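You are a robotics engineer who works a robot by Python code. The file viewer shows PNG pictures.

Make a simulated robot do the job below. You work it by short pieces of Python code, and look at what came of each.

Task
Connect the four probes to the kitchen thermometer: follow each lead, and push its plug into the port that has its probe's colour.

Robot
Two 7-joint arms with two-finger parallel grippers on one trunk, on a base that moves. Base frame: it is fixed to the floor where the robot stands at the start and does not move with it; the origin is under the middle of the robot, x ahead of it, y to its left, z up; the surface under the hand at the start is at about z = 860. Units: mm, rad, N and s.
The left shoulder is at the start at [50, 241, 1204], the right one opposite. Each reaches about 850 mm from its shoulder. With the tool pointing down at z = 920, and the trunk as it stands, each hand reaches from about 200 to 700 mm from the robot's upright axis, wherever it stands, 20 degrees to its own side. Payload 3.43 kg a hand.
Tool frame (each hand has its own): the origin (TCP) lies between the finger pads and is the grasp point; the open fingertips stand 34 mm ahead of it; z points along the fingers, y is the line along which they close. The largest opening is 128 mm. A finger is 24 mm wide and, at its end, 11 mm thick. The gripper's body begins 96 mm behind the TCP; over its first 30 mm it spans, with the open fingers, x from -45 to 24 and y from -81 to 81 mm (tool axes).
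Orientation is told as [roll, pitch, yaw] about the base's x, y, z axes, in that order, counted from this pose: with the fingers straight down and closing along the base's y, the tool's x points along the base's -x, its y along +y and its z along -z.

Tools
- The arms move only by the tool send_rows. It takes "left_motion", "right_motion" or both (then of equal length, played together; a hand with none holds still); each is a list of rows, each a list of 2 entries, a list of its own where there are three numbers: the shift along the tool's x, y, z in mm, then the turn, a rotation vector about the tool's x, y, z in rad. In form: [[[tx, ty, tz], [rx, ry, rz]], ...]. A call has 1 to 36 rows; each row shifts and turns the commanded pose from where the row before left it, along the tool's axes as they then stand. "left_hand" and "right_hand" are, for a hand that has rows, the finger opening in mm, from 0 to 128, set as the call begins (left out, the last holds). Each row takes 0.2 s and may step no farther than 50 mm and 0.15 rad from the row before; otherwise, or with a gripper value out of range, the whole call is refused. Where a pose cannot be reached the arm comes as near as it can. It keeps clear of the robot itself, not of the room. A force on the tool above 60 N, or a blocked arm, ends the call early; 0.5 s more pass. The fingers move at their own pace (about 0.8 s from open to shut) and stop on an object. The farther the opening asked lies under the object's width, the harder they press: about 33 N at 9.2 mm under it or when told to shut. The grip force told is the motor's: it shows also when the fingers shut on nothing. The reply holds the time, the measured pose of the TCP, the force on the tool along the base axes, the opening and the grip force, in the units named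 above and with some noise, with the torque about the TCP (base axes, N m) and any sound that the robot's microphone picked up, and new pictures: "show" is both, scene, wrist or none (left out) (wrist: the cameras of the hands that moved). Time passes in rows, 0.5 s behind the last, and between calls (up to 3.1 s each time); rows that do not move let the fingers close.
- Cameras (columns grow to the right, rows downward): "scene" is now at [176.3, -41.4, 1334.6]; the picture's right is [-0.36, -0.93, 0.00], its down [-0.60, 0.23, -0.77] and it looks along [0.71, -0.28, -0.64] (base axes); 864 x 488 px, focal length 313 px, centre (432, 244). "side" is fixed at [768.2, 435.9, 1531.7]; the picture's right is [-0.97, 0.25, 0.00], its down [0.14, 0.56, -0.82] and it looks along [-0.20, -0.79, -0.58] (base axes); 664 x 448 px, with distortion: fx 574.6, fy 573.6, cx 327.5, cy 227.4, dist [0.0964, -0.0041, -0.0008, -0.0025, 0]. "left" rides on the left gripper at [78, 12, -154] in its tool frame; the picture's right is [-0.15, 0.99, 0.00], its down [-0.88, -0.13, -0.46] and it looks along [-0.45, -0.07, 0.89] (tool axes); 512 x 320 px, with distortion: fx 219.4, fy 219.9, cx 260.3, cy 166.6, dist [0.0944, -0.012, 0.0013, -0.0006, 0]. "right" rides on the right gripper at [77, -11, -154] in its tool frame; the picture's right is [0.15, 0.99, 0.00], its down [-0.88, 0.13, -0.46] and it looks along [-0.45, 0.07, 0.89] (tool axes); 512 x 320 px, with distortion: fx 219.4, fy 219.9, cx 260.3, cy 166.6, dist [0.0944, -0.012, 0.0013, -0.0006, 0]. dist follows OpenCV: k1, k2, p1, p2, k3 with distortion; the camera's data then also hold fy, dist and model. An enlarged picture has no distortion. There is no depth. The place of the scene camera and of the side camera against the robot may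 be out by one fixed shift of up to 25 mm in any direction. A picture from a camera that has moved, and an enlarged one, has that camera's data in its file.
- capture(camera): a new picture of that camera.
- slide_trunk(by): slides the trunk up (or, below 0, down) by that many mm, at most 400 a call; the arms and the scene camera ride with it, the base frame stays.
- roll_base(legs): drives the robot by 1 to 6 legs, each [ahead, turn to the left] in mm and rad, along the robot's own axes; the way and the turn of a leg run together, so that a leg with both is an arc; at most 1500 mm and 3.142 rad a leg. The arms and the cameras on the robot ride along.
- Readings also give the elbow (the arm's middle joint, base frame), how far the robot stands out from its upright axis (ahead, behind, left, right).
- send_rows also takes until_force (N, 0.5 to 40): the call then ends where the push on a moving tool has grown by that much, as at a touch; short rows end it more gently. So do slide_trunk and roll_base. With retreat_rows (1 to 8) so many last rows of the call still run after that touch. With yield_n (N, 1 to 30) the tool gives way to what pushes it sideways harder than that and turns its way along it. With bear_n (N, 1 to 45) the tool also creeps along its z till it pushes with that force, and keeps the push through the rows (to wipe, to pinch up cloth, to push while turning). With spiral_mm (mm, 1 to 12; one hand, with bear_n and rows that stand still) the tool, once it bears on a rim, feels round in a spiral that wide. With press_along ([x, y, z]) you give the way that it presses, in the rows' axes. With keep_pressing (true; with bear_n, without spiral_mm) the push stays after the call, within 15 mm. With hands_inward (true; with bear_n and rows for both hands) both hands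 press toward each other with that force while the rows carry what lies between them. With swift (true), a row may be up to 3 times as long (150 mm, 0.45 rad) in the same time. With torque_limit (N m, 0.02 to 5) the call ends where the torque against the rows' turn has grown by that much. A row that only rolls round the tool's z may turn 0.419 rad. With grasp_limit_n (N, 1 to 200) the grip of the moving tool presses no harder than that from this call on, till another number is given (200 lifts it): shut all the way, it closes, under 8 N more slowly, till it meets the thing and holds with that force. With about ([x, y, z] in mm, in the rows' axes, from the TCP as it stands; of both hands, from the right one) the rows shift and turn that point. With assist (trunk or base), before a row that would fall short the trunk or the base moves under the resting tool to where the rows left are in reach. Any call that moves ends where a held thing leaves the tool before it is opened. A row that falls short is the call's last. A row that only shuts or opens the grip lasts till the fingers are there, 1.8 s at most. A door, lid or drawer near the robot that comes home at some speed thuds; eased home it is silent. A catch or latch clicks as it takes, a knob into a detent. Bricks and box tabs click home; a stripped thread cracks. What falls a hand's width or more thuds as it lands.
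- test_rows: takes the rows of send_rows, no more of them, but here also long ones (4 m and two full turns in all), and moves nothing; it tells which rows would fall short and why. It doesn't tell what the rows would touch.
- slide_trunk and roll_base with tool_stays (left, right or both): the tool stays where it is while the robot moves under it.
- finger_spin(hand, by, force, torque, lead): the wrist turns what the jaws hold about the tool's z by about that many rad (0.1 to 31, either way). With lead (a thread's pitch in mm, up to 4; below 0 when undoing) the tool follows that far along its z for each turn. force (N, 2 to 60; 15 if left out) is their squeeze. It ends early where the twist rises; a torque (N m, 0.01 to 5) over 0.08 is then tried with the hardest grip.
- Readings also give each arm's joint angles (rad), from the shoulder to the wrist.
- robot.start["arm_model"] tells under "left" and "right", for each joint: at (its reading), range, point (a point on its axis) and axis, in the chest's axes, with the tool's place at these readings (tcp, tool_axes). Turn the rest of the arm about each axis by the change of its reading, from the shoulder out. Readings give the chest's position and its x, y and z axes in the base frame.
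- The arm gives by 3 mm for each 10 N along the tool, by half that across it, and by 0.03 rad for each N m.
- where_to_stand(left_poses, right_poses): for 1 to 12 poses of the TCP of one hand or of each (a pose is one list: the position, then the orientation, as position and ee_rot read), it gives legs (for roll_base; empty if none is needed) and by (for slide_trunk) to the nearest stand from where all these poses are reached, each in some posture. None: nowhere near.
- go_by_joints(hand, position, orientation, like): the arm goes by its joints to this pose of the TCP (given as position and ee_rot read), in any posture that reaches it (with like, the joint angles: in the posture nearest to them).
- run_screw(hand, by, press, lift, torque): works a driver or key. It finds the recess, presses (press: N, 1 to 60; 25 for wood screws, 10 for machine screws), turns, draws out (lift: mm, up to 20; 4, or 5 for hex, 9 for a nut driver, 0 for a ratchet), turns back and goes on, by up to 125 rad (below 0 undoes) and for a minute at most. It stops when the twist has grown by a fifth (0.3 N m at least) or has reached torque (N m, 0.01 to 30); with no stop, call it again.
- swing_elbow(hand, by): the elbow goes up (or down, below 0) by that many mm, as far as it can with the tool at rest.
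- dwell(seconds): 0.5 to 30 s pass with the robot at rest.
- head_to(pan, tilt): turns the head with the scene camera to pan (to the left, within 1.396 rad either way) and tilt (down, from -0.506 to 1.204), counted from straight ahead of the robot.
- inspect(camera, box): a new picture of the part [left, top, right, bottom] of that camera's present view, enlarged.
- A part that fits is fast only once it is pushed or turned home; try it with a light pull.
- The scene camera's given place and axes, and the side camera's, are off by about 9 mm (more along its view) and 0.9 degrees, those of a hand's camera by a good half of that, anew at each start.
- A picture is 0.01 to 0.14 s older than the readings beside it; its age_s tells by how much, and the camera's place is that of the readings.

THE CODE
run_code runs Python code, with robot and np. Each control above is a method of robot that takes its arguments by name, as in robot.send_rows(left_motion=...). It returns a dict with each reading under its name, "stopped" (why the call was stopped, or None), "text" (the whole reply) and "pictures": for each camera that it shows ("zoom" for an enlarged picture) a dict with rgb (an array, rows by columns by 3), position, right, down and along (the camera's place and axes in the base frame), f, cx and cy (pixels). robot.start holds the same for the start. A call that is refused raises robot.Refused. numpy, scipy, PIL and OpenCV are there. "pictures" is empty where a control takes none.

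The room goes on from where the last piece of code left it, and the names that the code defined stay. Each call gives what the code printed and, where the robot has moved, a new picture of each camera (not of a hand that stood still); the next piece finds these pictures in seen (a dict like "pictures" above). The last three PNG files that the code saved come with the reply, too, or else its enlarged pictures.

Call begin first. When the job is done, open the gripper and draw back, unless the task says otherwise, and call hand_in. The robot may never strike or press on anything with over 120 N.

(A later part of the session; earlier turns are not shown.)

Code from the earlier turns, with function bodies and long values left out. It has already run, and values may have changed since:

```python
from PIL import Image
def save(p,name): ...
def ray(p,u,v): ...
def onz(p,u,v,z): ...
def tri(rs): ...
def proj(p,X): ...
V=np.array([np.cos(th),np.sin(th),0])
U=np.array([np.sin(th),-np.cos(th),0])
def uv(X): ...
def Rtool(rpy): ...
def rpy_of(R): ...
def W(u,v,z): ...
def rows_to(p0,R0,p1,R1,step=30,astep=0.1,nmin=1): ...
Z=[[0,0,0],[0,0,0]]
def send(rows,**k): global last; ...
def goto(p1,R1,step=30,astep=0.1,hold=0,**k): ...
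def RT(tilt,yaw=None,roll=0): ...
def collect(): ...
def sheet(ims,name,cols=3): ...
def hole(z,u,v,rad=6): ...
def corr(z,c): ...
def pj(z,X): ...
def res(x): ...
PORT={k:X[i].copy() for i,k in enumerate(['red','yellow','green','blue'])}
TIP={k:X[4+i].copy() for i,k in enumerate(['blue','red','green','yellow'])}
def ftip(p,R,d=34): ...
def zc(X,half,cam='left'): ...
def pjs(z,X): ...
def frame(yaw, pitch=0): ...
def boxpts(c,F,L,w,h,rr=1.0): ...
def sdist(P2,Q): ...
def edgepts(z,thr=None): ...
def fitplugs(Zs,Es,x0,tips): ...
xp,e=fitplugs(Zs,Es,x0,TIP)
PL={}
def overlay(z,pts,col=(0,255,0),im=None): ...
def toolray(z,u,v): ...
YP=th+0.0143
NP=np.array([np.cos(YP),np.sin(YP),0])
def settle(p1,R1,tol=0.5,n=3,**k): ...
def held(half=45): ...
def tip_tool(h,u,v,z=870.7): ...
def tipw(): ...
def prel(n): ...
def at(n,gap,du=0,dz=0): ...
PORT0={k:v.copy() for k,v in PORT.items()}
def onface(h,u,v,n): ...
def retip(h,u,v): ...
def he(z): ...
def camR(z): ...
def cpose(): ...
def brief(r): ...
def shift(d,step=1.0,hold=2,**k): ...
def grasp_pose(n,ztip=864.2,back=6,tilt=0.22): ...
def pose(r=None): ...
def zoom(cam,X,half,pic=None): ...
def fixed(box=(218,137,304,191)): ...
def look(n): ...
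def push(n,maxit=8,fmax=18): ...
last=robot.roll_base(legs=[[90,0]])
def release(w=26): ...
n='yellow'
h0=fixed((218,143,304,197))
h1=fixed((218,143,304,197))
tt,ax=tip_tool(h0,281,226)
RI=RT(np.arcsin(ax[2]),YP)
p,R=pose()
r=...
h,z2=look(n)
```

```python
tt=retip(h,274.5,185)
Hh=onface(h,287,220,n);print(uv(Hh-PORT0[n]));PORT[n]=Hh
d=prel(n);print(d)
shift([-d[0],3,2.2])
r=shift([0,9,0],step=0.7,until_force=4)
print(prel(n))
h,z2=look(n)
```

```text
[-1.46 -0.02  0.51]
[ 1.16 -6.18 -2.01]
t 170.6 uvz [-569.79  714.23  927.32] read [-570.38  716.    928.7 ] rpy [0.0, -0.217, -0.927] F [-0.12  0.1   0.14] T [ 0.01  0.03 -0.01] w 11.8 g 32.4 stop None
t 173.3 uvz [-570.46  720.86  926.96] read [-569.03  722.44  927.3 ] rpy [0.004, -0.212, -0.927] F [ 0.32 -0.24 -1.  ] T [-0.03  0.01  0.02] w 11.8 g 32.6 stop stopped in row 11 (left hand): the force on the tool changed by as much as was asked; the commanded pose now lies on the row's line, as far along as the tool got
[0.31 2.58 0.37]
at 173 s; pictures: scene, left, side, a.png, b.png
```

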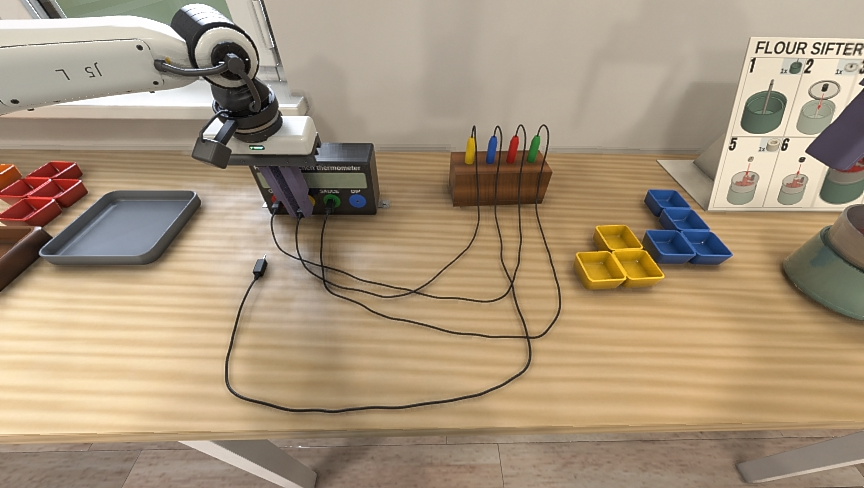

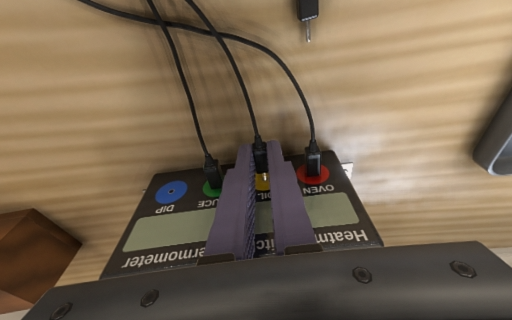

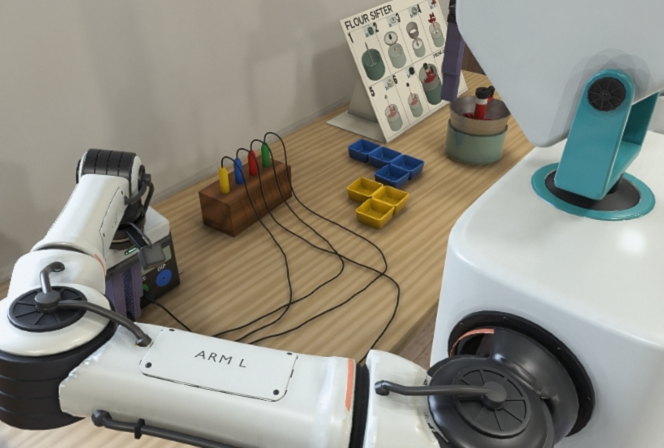

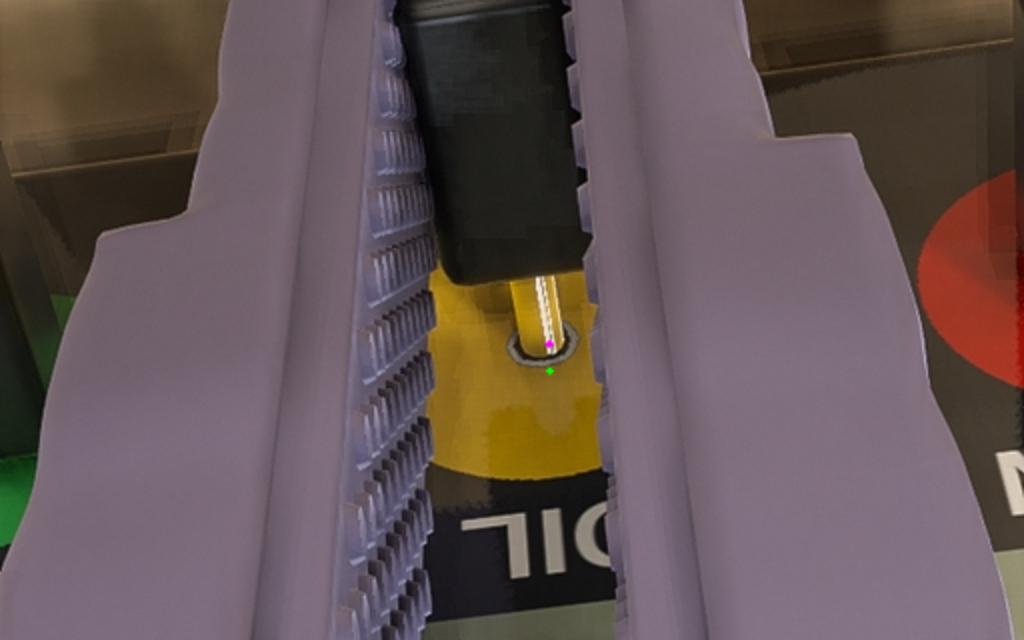

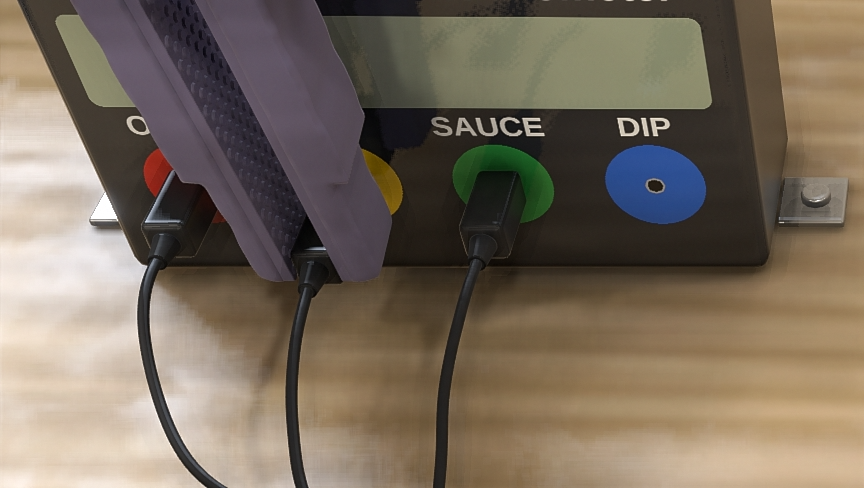

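```python
print(push(n,maxit=10,fmax=22),last['left_joint angles'])
h,z2=look(n)
```

```text
t 175.0 uvz [-570.64  721.57  926.9 ] read [-569.62  723.    927.9 ] rpy [0.001, -0.212, -0.927] F [-0.15 -2.65 -2.39] T [-0.17  0.04  0.02] w 11.8 g 32.2 stop None
   [-0.01  3.22  0.65]
t 176.8 uvz [-570.01  724.98  926.85] read [-570.88  726.88  927.7 ] rpy [0.002, -0.21, -0.928] F [-0.14 -2.68 -2.56] T [-0.17 -0.03 -0.01] w 11.8 g 33.2 stop None
   [-0.23  6.85  0.49]
t 178.6 uvz [-568.62  726.97  927.93] read [-569.6  727.8  927.4] rpy [0.003, -0.207, -0.924] F [-1.39 -7.22 -0.36] T [-0.23  0.03  0.05] w 11.8 g 32.8 stop None
   [0.9  8.18 0.75]
t 180.0 uvz [-569.43  729.35  926.84] read [-569.71  728.49  927.6 ] rpy [0.004, -0.205, -0.927] F [-0.66 -9.53 -0.12] T [-0.29  0.05  0.06] w 11.8 g 32.8 stop None
   [0.59 9.68 0.24]
t 181.4 uvz [-570.2   731.73  925.96] read [-569.58  732.24  926.9 ] rpy [0.005, -0.203, -0.928] F [-0.33 -9.08 -0.51] T [-0.3  -0.02  0.08] w 11.8 g 33.2 stop None
   [ 0.32 12.73 -0.58]
t 182.8 uvz [-570.39  733.14  927.14] read [-569.49  733.9   926.7 ] rpy [0.004, -0.206, -0.929] F [ 0.28 -9.   -0.63] T [-0.33  0.02  0.  ] w 11.8 g 33.5 stop None
    heard: snap
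   [ 0.31 14.27 -0.08]
t 184.2 uvz [-570.28  733.37  927.25] read [-569.45  734.12  926.7 ] rpy [0.005, -0.204, -0.929] F [ -0.03 -12.48   1.42] T [-0.34  0.    0.04] w 11.8 g 33.6 stop None
   [ 0.37 14.46 -0.08]
t 185.6 uvz [-570.24  733.57  927.41] read [-569.47  734.26  926.9 ] rpy [0.004, -0.198, -0.928] F [ -0.1  -15.99   0.61] T [-0.42  0.01  0.  ] w 11.8 g 33.0 stop None
   [ 0.37 14.47 -0.12]
True [1.705, 0.538, -1.752, 1.281, -1.566, 1.358, -2.381]
at 186 s; pictures: scene, left, side, a.png, b.png
```

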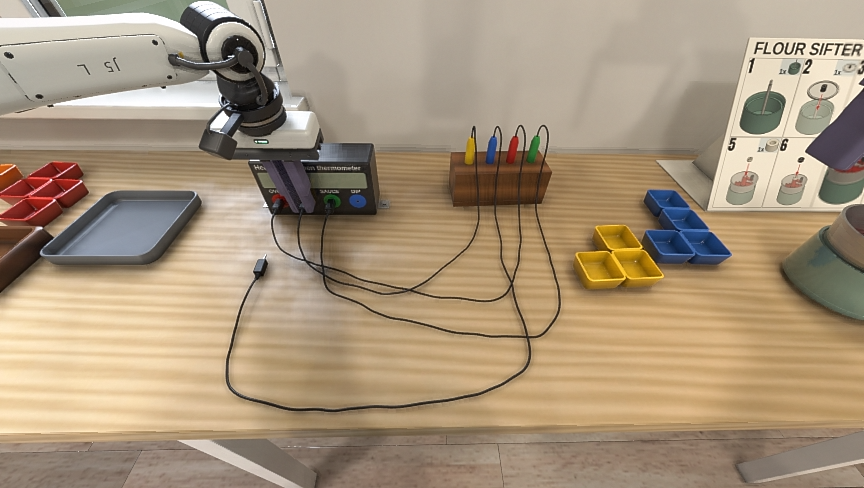

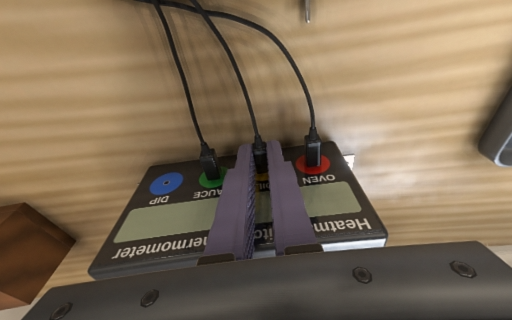

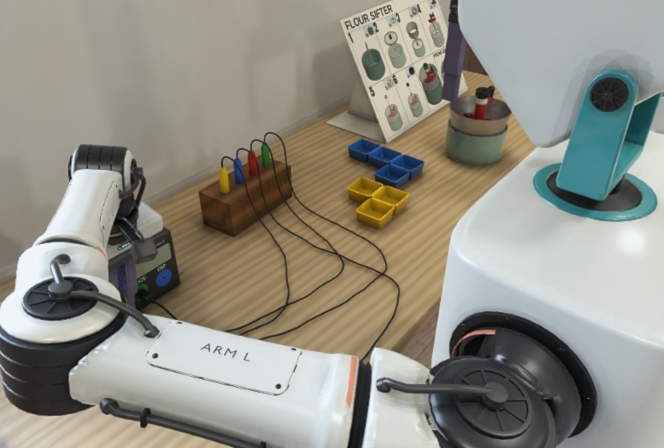

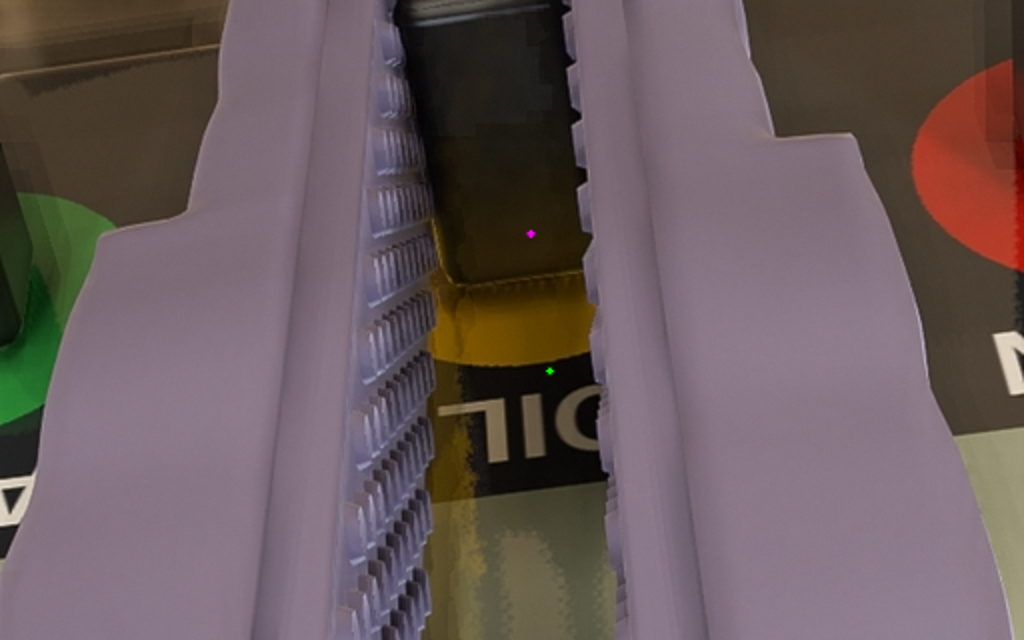

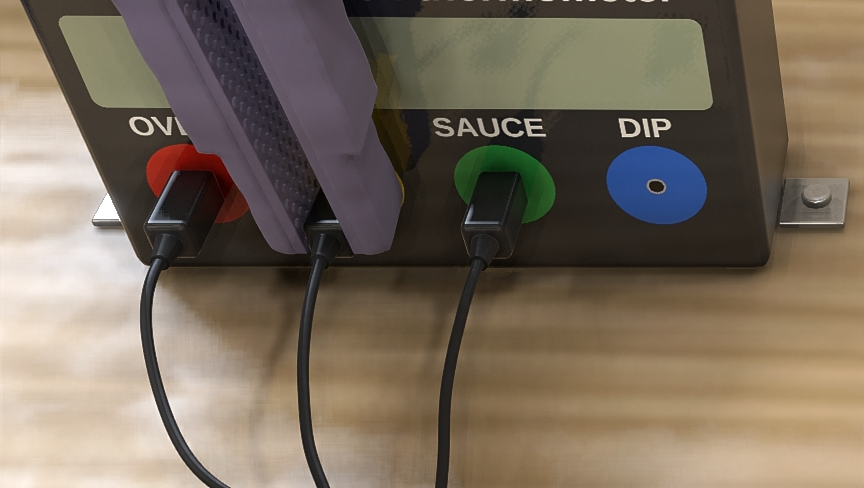

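```python
release(24)
shift([0,-45,10],step=15,hold=0)
n='blue'
pg,Rg=grasp_pose(n,864.6,6,0.22)
goto(pg+[0,0,65],Rg,step=15,hold=1,left_hand=28)
goto(pg+[0,0,16],Rg,step=10,hold=3)
print(uv(pg),uv(pose()[0]))
g1=fixed((218,125,304,179))
Image.fromarray(overlay(g1,np.vstack([boxpts(PL[n][0],frame(PL[n][1]),*xp[:3],rr=0),TIP[n]]))).save('a.png')
z2=zoom('scene',W(-580,680,880),110);save(z2,'b.png')
```

```text
t 187.1 uvz [-568.93  733.22  926.83] read [-569.53  734.18  926.8 ] rpy [0.003, -0.202, -0.927] F [ 0.53 -9.26 -2.39] T [-0.34  0.    0.04] w 11.8 g 33.0 stop None
t 188.2 uvz [-570.59  733.31  926.87] read [-569.55  733.82  926.5 ] rpy [0.003, -0.211, -0.929] F [-0.34 -2.84 -1.39] T [-0.18  0.02  0.02] w 11.8 g 33.2 stop None
t 189.6 uvz [-569.42  733.65  928.05] read [-570.33  734.27  927.6 ] rpy [0.002, -0.22, -0.928] F [-0.26 -0.58 -0.31] T [ 0.01 -0.01  0.02] w 23.9 g 0.0 stop None
t 191.4 uvz [-570.13  729.08  963.09] read [-570.32  729.69  963.7 ] rpy [0.002, -0.219, -0.928] F [ 0.04 -1.14  0.3 ] T [-0.02 -0.01  0.  ] w 23.9 g 0.1 stop None
t 192.6 uvz [-570.26  683.86  973.  ] read [-570.17  683.96  973.1 ] rpy [0.004, -0.222, -0.928] F [ 0.09 -0.56  0.3 ] T [ 0.03 -0.02 -0.03] w 23.9 g 0.1 stop None
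t 194.4 uvz [-613.41  613.46  964.48] read [-613.34  612.98  964.4 ] rpy [0.001, -0.221, -0.891] F [ 0.24 -0.18  0.4 ] T [-0.02 -0.01 -0.01] w 27.5 g 0.1 stop None
t 196.2 uvz [-611.77  613.07  913.13] read [-612.96  614.18  912.  ] rpy [0.002, -0.219, -0.892] F [0.09 0.12 0.21] T [ 0.04 -0.02  0.  ] w 27.5 g 0.0 stop None
[-613.95  613.63  897.78] [-612.36  613.63  912.56]
at 196 s; pictures: scene, left, side, a.png, b.png
```

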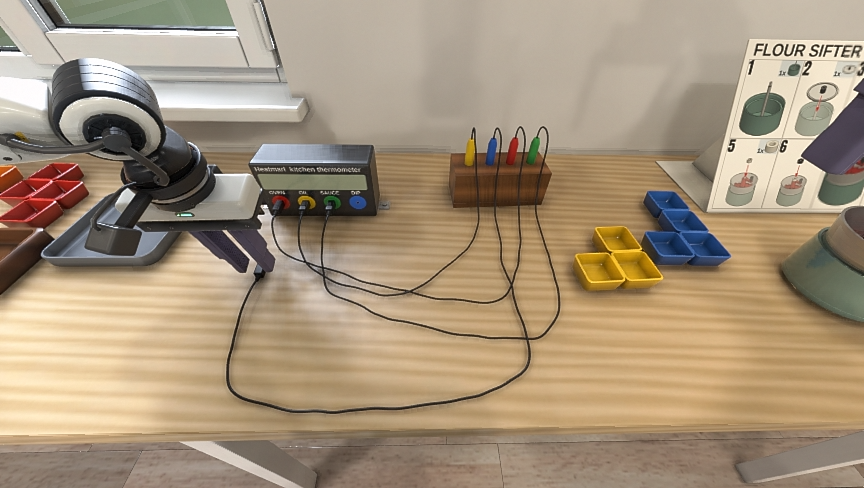

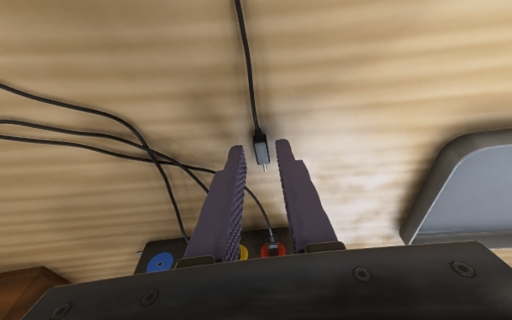

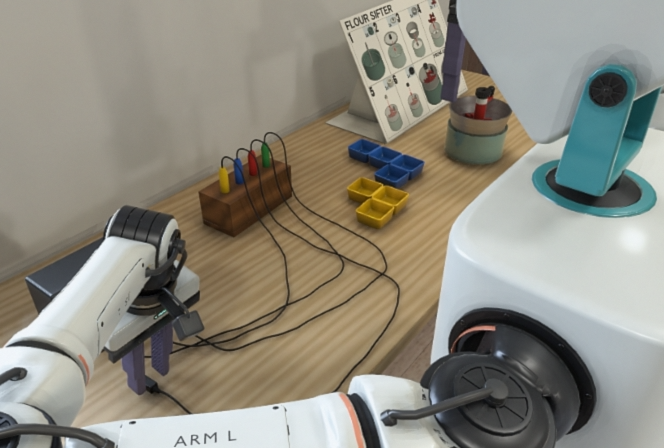

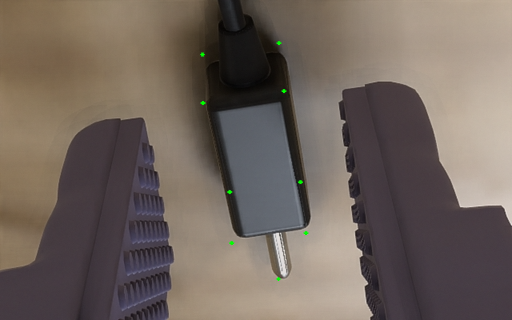

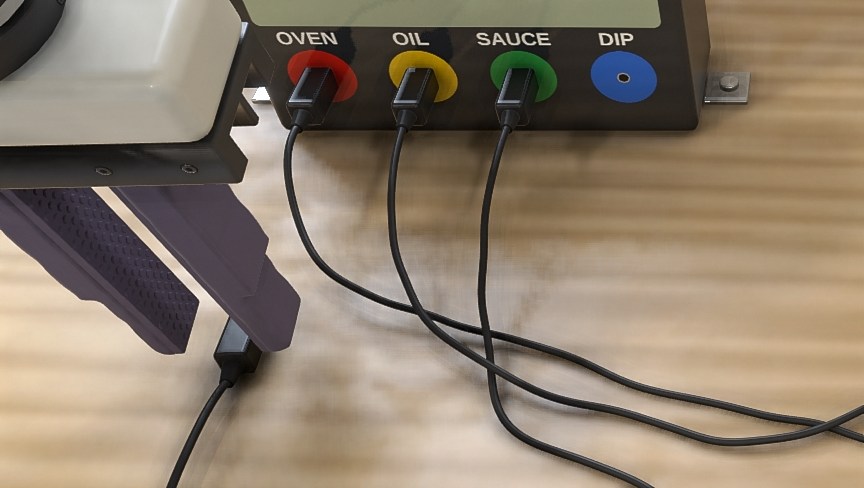

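```python
shift([-2.0,0,-14.6],step=3,until_force=4)
send([Z]*5,left_hand=0)
h0=fixed((218,143,304,197));save(h0,'a.png');print(uv(pose()[0]))
shift([0,0,45],step=6)
h1=fixed((218,143,304,197));save(h1,'b.png')
```

```text
t 197.8 uvz [-616.09  613.47  897.58] read [-615.11  613.77  896.8 ] rpy [0.0, -0.217, -0.89] F [ 0.5   0.39 -0.06] T [-0.01 -0.03  0.  ] w 27.5 g 0.2 stop None
t 199.4 uvz [-616.08  613.46  897.57] read [-615.11  613.77  896.8 ] rpy [0.0, -0.217, -0.89] F [ 0.27 -0.06 -0.03] T [ 0.    0.   -0.03] w 11.6 g 33.5 stop None
[-615.6   613.62  897.19]
t 201.8 uvz [-616.02  614.45  942.9 ] read [-615.06  613.49  942.9 ] rpy [-0.001, -0.218, -0.891] F [-0.08  0.09 -0.11] T [ 0.   -0.03  0.03] w 11.6 g 33.5 stop None
at 202 s; pictures: scene, left, side, a.png, b.png
```

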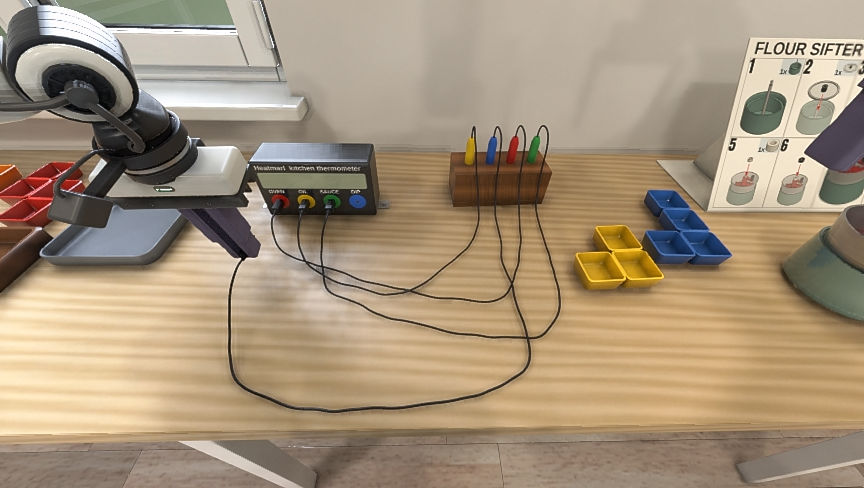

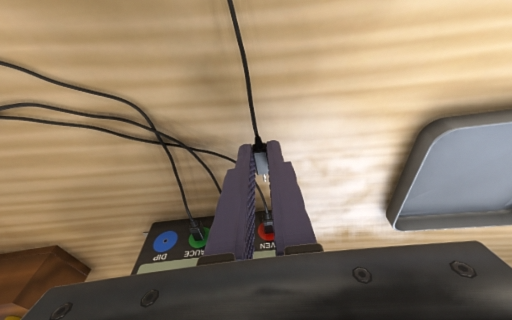

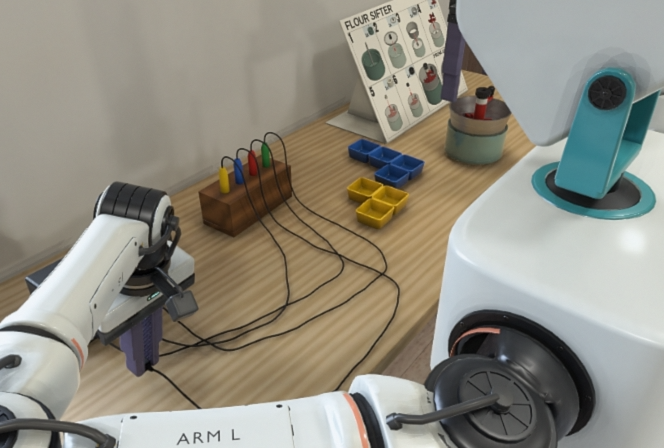

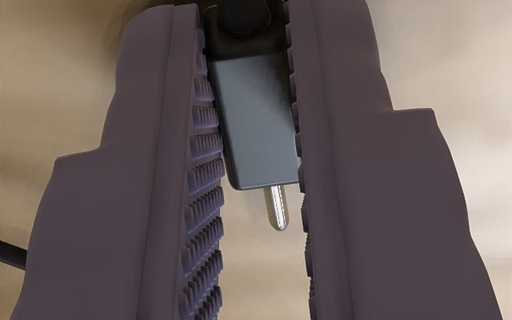

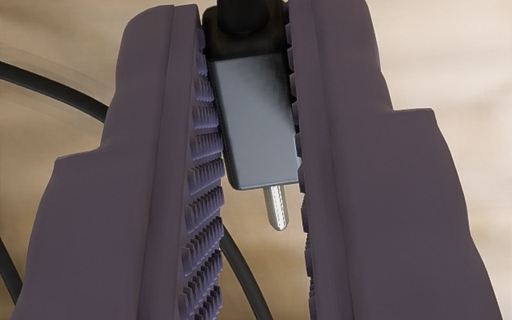

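```python
tt,ax=tip_tool(h0,281.5,231);print(tt,ax)
RI=RT(np.arcsin(ax[2]),YP)
r=goto(at(n,75,0,20),RI,step=6,until_force=5)
assert not r['stopped']
goto(at(n,25,0,1.5),RI,step=6,hold=1,until_force=5)
goto(at(n,6,0,0.7),RI,step=4,hold=3,until_force=4)
print(prel(n))
h,z2=look(n)
```

```text
[-33.35   1.64  34.45] [-0.98 -0.    0.21]
t 207.9 uvz [-478.44  644.8   944.63] read [-477.82  644.68  944.6 ] rpy [-0.002, -0.215, -0.922] F [-0.51  0.49 -0.2 ] T [-0.02  0.02  0.01] w 11.6 g 32.5 stop None
t 210.5 uvz [-477.01  694.06  927.26] read [-475.57  694.22  928.6 ] rpy [-0.002, -0.217, -0.93] F [-0.85  0.37 -0.2 ] T [ 0.01 -0.01 -0.02] w 11.6 g 33.1 stop None
t 212.2 uvz [-477.27  715.59  925.47] read [-477.88  714.19  923.9 ] rpy [-0.002, -0.22, -0.928] F [-0.21  0.1  -0.2 ] T [ 0.01 -0.02  0.03] w 11.6 g 33.1 stop None
[ 0.28 -5.01 -0.41]
at 212 s; pictures: scene, left, side, a.png, b.png
```

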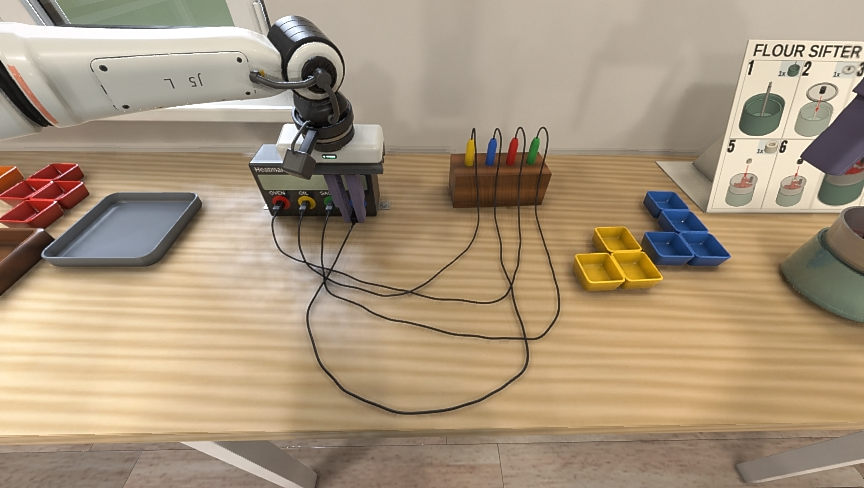

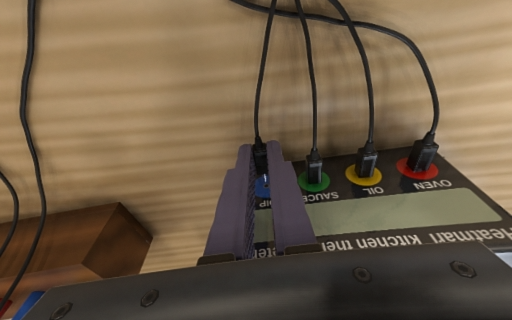

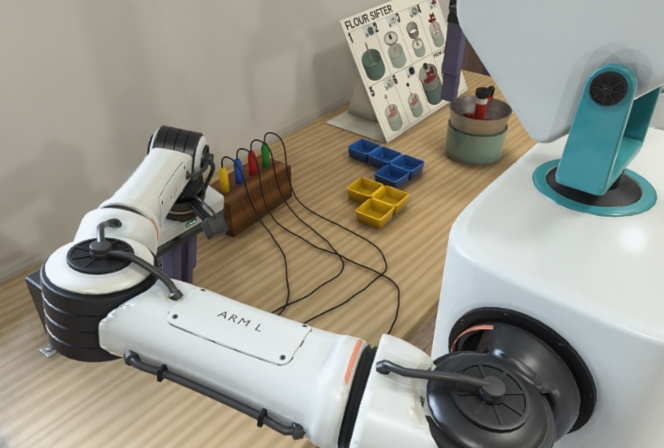

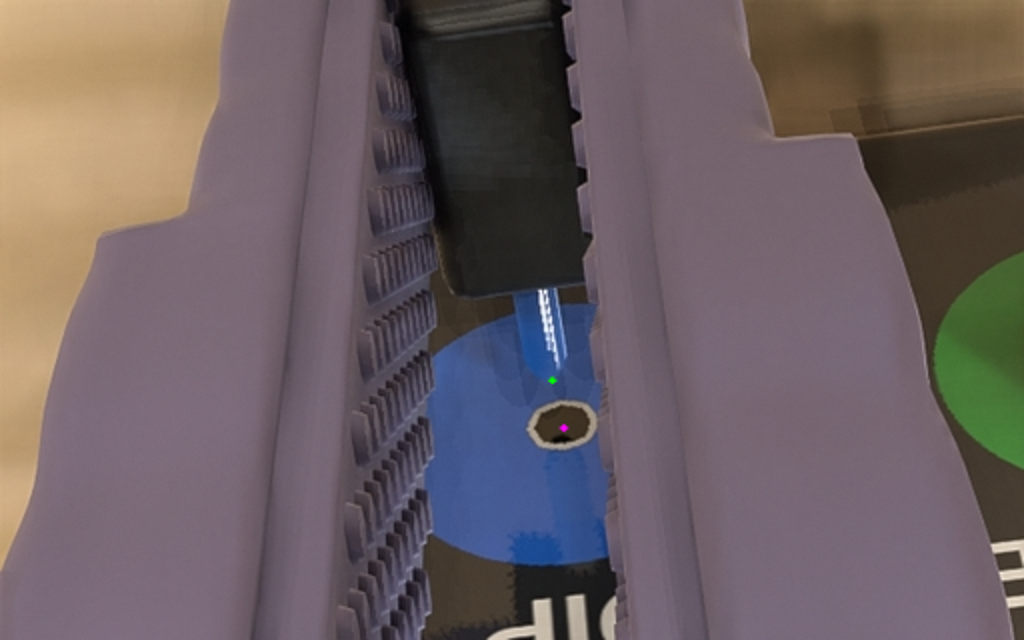

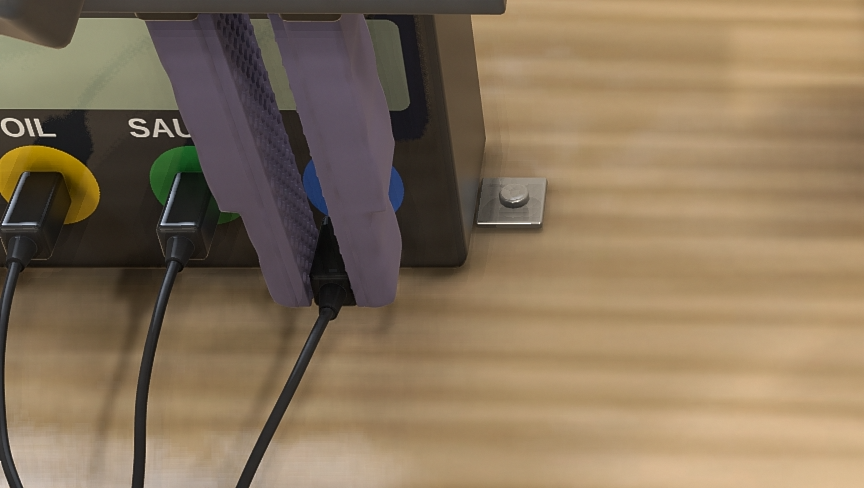

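```python
Hh=onface(h,281,212.5,n);PORT[n]=Hh
d=prel(n);print(d)
shift([-d[0],2,0.6])
r=shift([0,9,0],step=0.7,until_force=4)
print(prel(n))
h,z2=look(n)
```

```text
[ 0.23 -5.01 -0.18]
t 213.3 uvz [-479.97  717.67  925.64] read [-478.92  718.03  927.1 ] rpy [-0.0, -0.218, -0.931] F [ 0.06 -0.19 -0.17] T [ 0.01 -0.05  0.02] w 11.6 g 33.7 stop None
t 216.5 uvz [-477.44  723.96  926.47] read [-477.69  724.31  926.9 ] rpy [-0.001, -0.213, -0.928] F [-0.13 -3.27  0.09] T [-0.09 -0.04  0.02] w 11.6 g 32.8 stop None
[0.37 4.05 1.55]
at 217 s; pictures: scene, left, side, a.png, b.png
```

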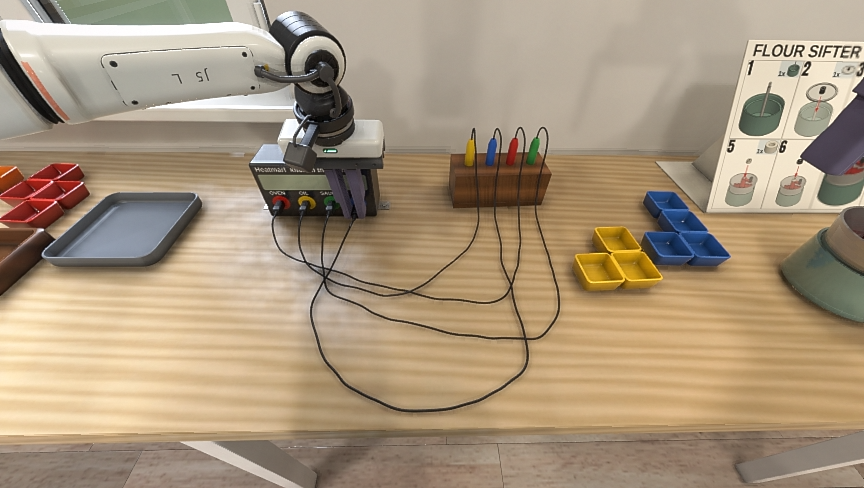

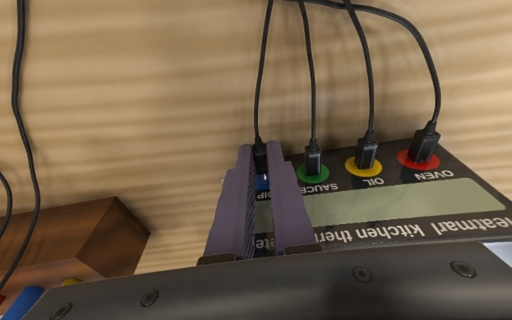

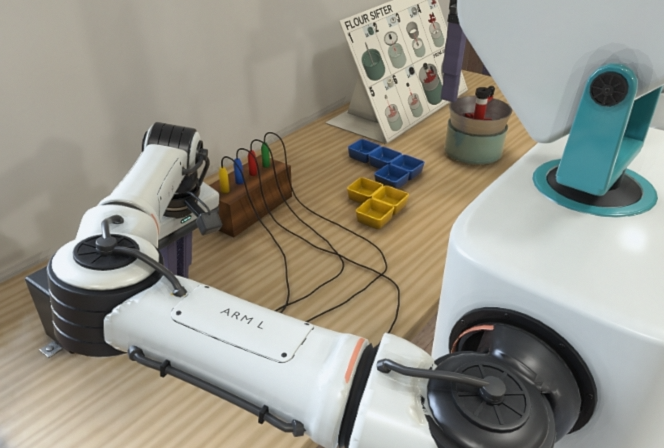

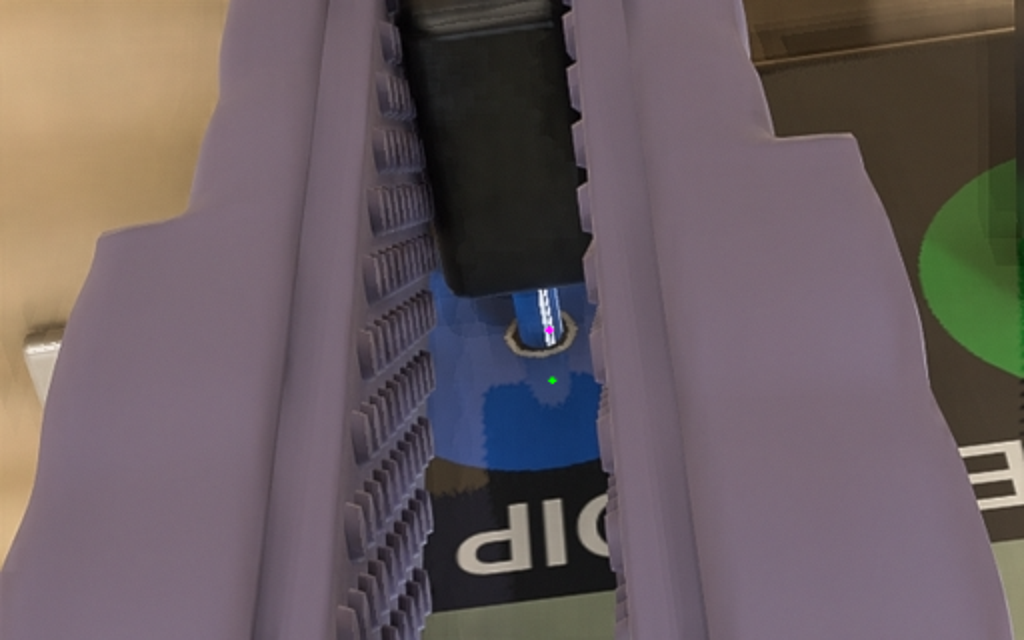

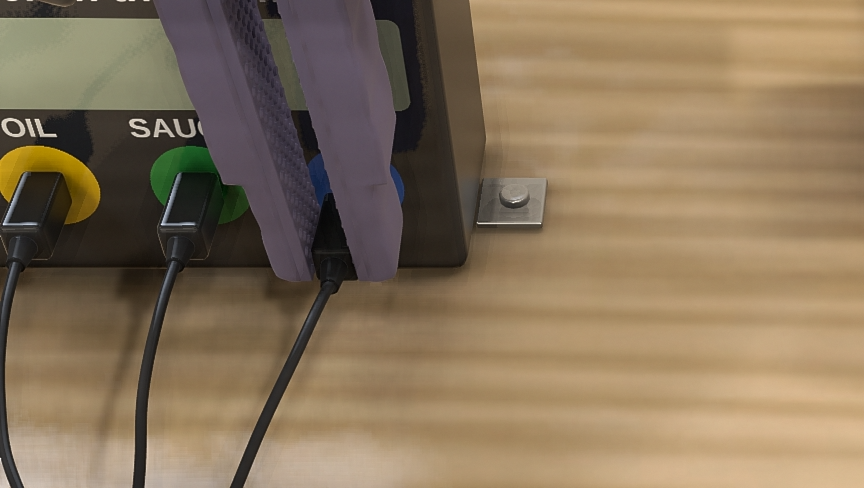

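```python
ok=push(n,maxit=10,fmax=22);print(ok)
if ok:
    release(24)
    shift([0,-30,40],step=12,hold=0)
    goto(W(-548,700,1035),RT(0.0),step=12,hold=3,left_hand=128)
    q=zc(W(-548,745,899),80);Image.fromarray(q['rgb']).resize((1024,640),Image.BICUBIC).save('a.png')
    z2=zoom('scene',W(-548,745,899),80);save(z2,'b.png')
```

```text
t 218.3 uvz [-479.2   728.09  925.84] read [-477.92  727.57  927.  ] rpy [-0.002, -0.21, -0.931] F [ 1.23 -5.84  0.19] T [-0.11 -0.07 -0.05] w 11.6 g 33.2 stop None
   [-0.43  7.71  1.2 ]
t 220.1 uvz [-479.03  728.26  926.43] read [-478.25  728.3   926.9 ] rpy [0.001, -0.206, -0.929] F [-0.27 -8.07  0.95] T [-0.21 -0.01  0.  ] w 11.6 g 33.3 stop None
   [-0.71  8.07  1.32]
t 221.9 uvz [-478.26  730.33  926.52] read [-479.58  731.24  927.2 ] rpy [-0.001, -0.202, -0.934] F [  0.17 -11.81   0.49] T [-0.32 -0.   -0.01] w 11.6 g 32.9 stop None
   [-0.74 10.44  1.29]
t 223.3 uvz [-477.41  733.37  928.05] read [-478.6   732.76  927.8 ] rpy [-0.003, -0.207, -0.933] F [ 1.   -8.1   0.39] T [-0.23 -0.06 -0.04] w 11.6 g 33.5 stop None
    heard: snap
   [ 0.22 12.85  2.57]
t 224.7 uvz [-479.17  734.3   926.77] read [-478.4   734.22  928.2 ] rpy [-0.0, -0.205, -0.929] F [ -0.75 -10.97   0.62] T [-0.28  0.04  0.03] w 11.6 g 33.0 stop None
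   [-0.75 13.97  2.01]
t 226.1 uvz [-478.54  733.2   928.22] read [-478.42  734.36  928.3 ] rpy [-0.001, -0.199, -0.933] F [ -0.66 -14.47   1.34] T [-0.33  0.    0.06] w 11.6 g 33.0 stop None
   [-0.28 13.39  2.63]
t 227.5 uvz [-479.44  734.22  927.63] read [-478.47  734.64  928.6 ] rpy [-0.001, -0.192, -0.932] F [ -0.75 -21.15   1.04] T [-0.48  0.    0.05] w 11.6 g 33.3 stop None
   [-0.82 13.78  2.11]
True
t 228.8 uvz [-477.31  734.02  927.46] read [-478.48  734.28  928.3 ] rpy [-0.0, -0.203, -0.933] F [  0.5  -12.35   0.93] T [-0.32  0.01  0.01] w 11.6 g 32.6 stop None
t 230.1 uvz [-479.48  733.26  925.26] read [-478.52  734.06  928.  ] rpy [-0.001, -0.208, -0.933] F [ 1.37 -6.32 -0.98] T [-0.2   0.01 -0.01] w 11.6 g 33.3 stop None
t 231.0 uvz [-478.84  732.88  926.18] read [-478.48  733.78  927.8 ] rpy [-0.003, -0.218, -0.929] F [ 0.83 -0.69 -1.64] T [-0.05  0.03 -0.02] w 11.6 g 32.9 stop None
t 232.2 uvz [-479.18  733.14  926.4 ] read [-478.74  734.1   928.  ] rpy [-0.003, -0.218, -0.929] F [ 0.18 -0.11 -0.21] T [-0.01 -0.    0.02] w 24.1 g 0.2 stop None
t 234.0 uvz [-478.34  727.92  963.3 ] read [-479.14  728.95  963.1 ] rpy [-0.001, -0.217, -0.93] F [ 0.81 -0.59  0.8 ] T [-0.04  0.01  0.03] w 24.1 g 0.1 stop None
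t 235.4 uvz [-477.59  698.91 1004.34] read [-478.65  699.17 1003.2 ] rpy [-0.002, -0.219, -0.93] F [ 0.51 -0.49 -1.2 ] T [-0.01  0.01  0.01] w 24.1 g 0.1 stop None
t 237.5 uvz [-546.7   699.71 1035.05] read [-547.39  701.53 1034.9 ] rpy [-0.002, -0.0, -0.947] F [0.01 0.44 0.44] T [-0.   -0.02 -0.02] w 128.0 g 0.1 stop None
at 238 s; pictures: scene, left, side, a.png, b.png
```

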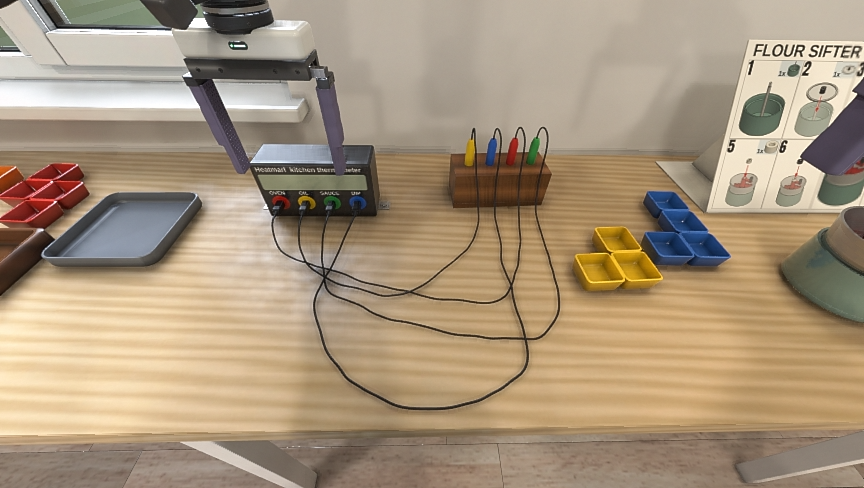

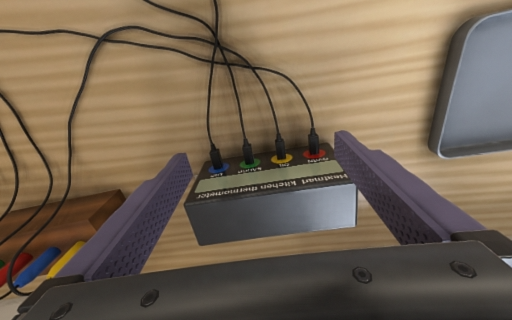

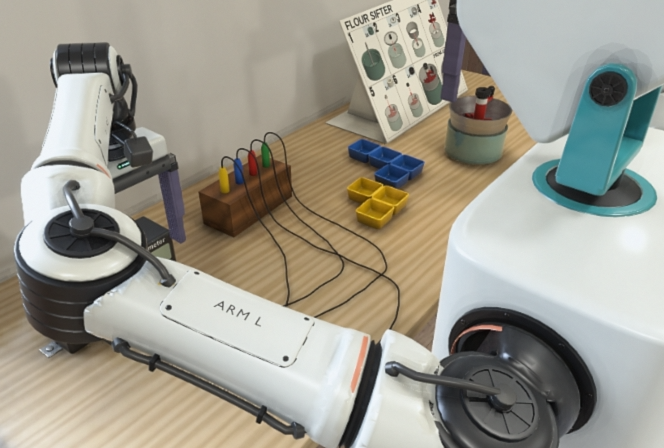

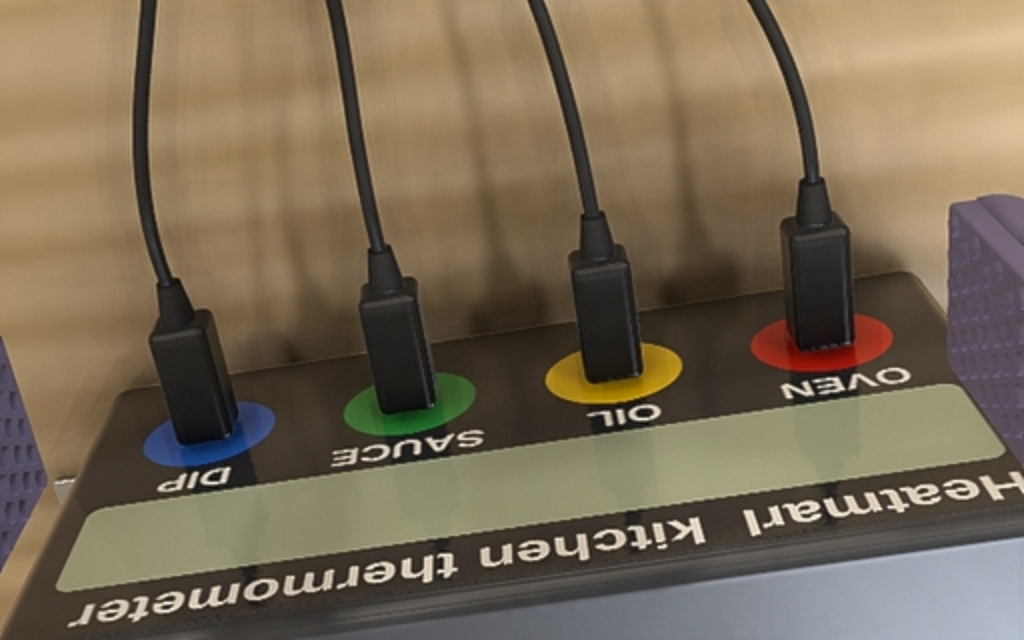

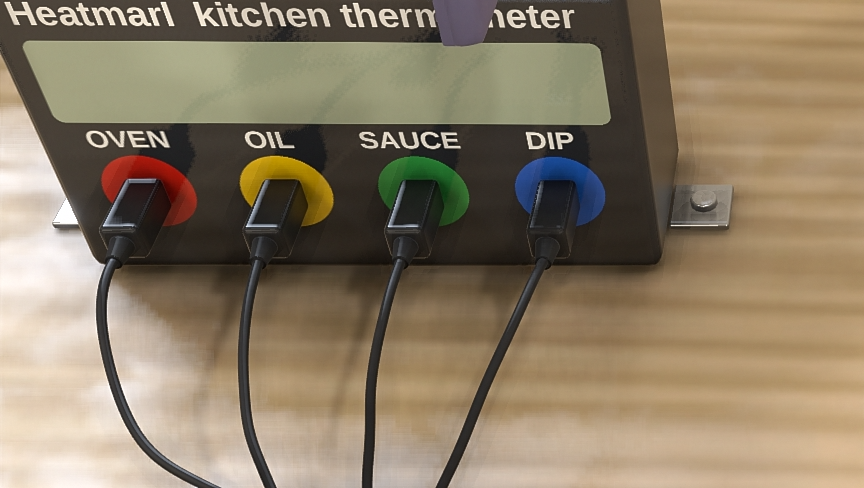

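```python
goto(W(-660,560,1130),RT(0.1),step=20,hold=2)
last=robot.dwell(seconds=2)
a=robot.inspect(camera='scene',box=[235,120,585,420]);save(a['pictures']['zoom'],'a.png')
b=robot.inspect(camera='scene',box=[265,190,425,315]);save(b['pictures']['zoom'],'b.png')
c=robot.inspect(camera='scene',box=[435,115,575,355]);save(c['pictures']['zoom'],'c.png')
```

```text
t 240.5 uvz [-658.98  559.28 1132.75] read [-659.92  559.07 1131.4 ] rpy [-0.003, -0.097, -0.94] F [ 0.03 -0.12 -0.11] T [ 0.01 -0.02 -0.01] w 128.0 g 0.1 stop None
at 243 s; pictures: scene, left, side, a.png, b.png, c.png
```

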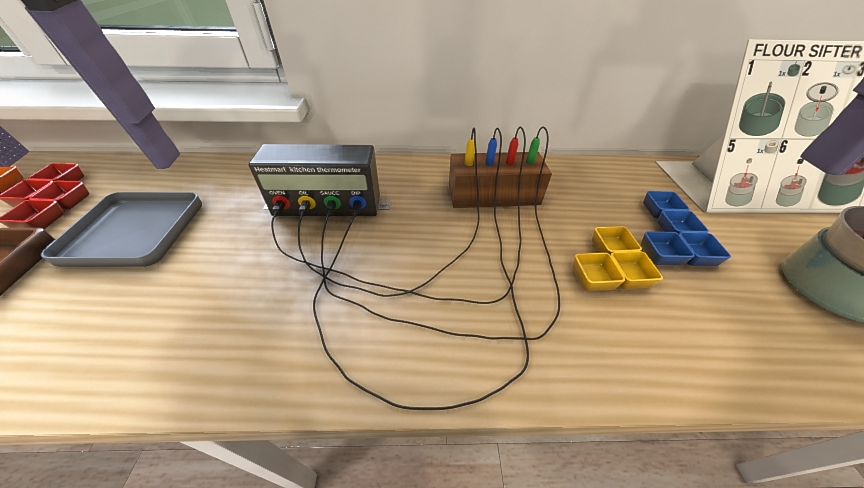

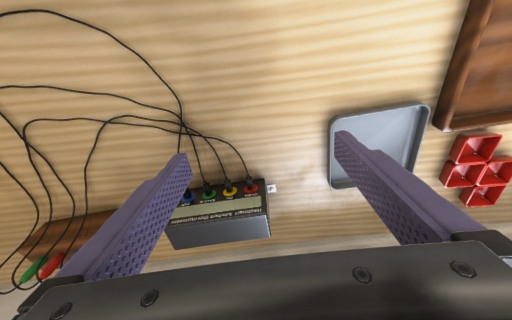

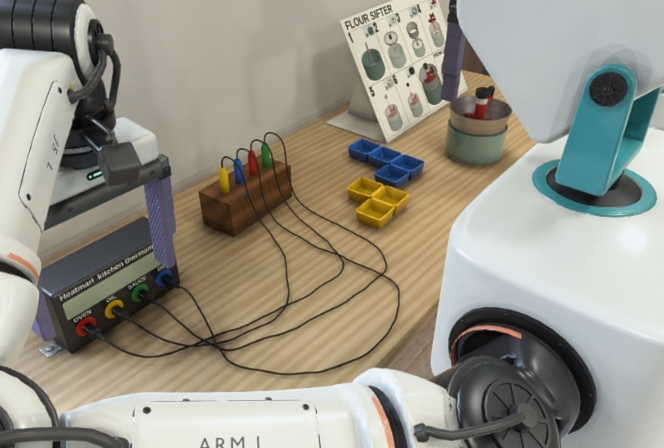

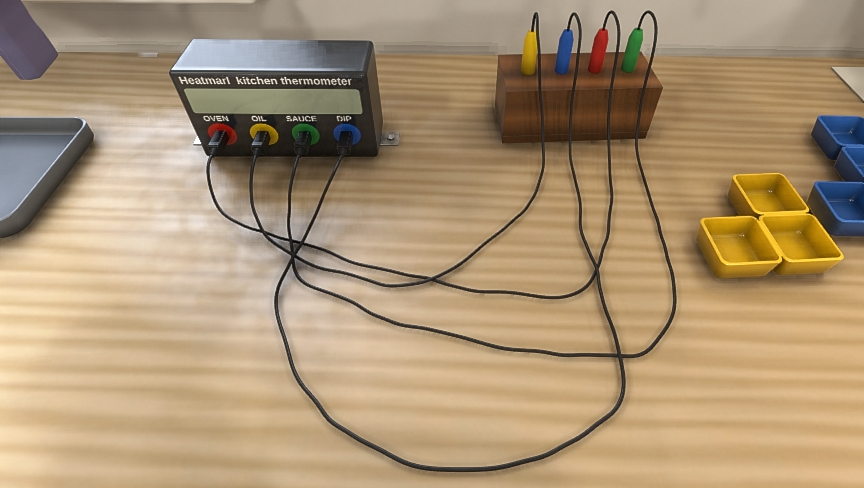

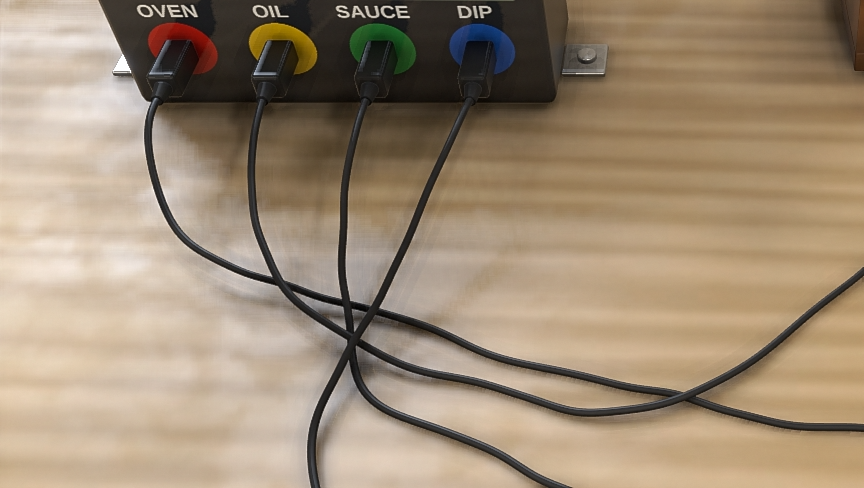

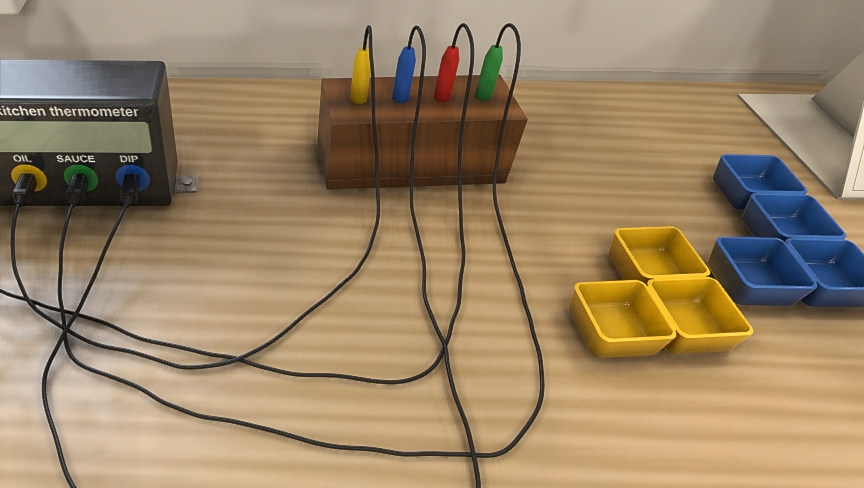

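Request:
hand_in()

```text
Handed in.
```

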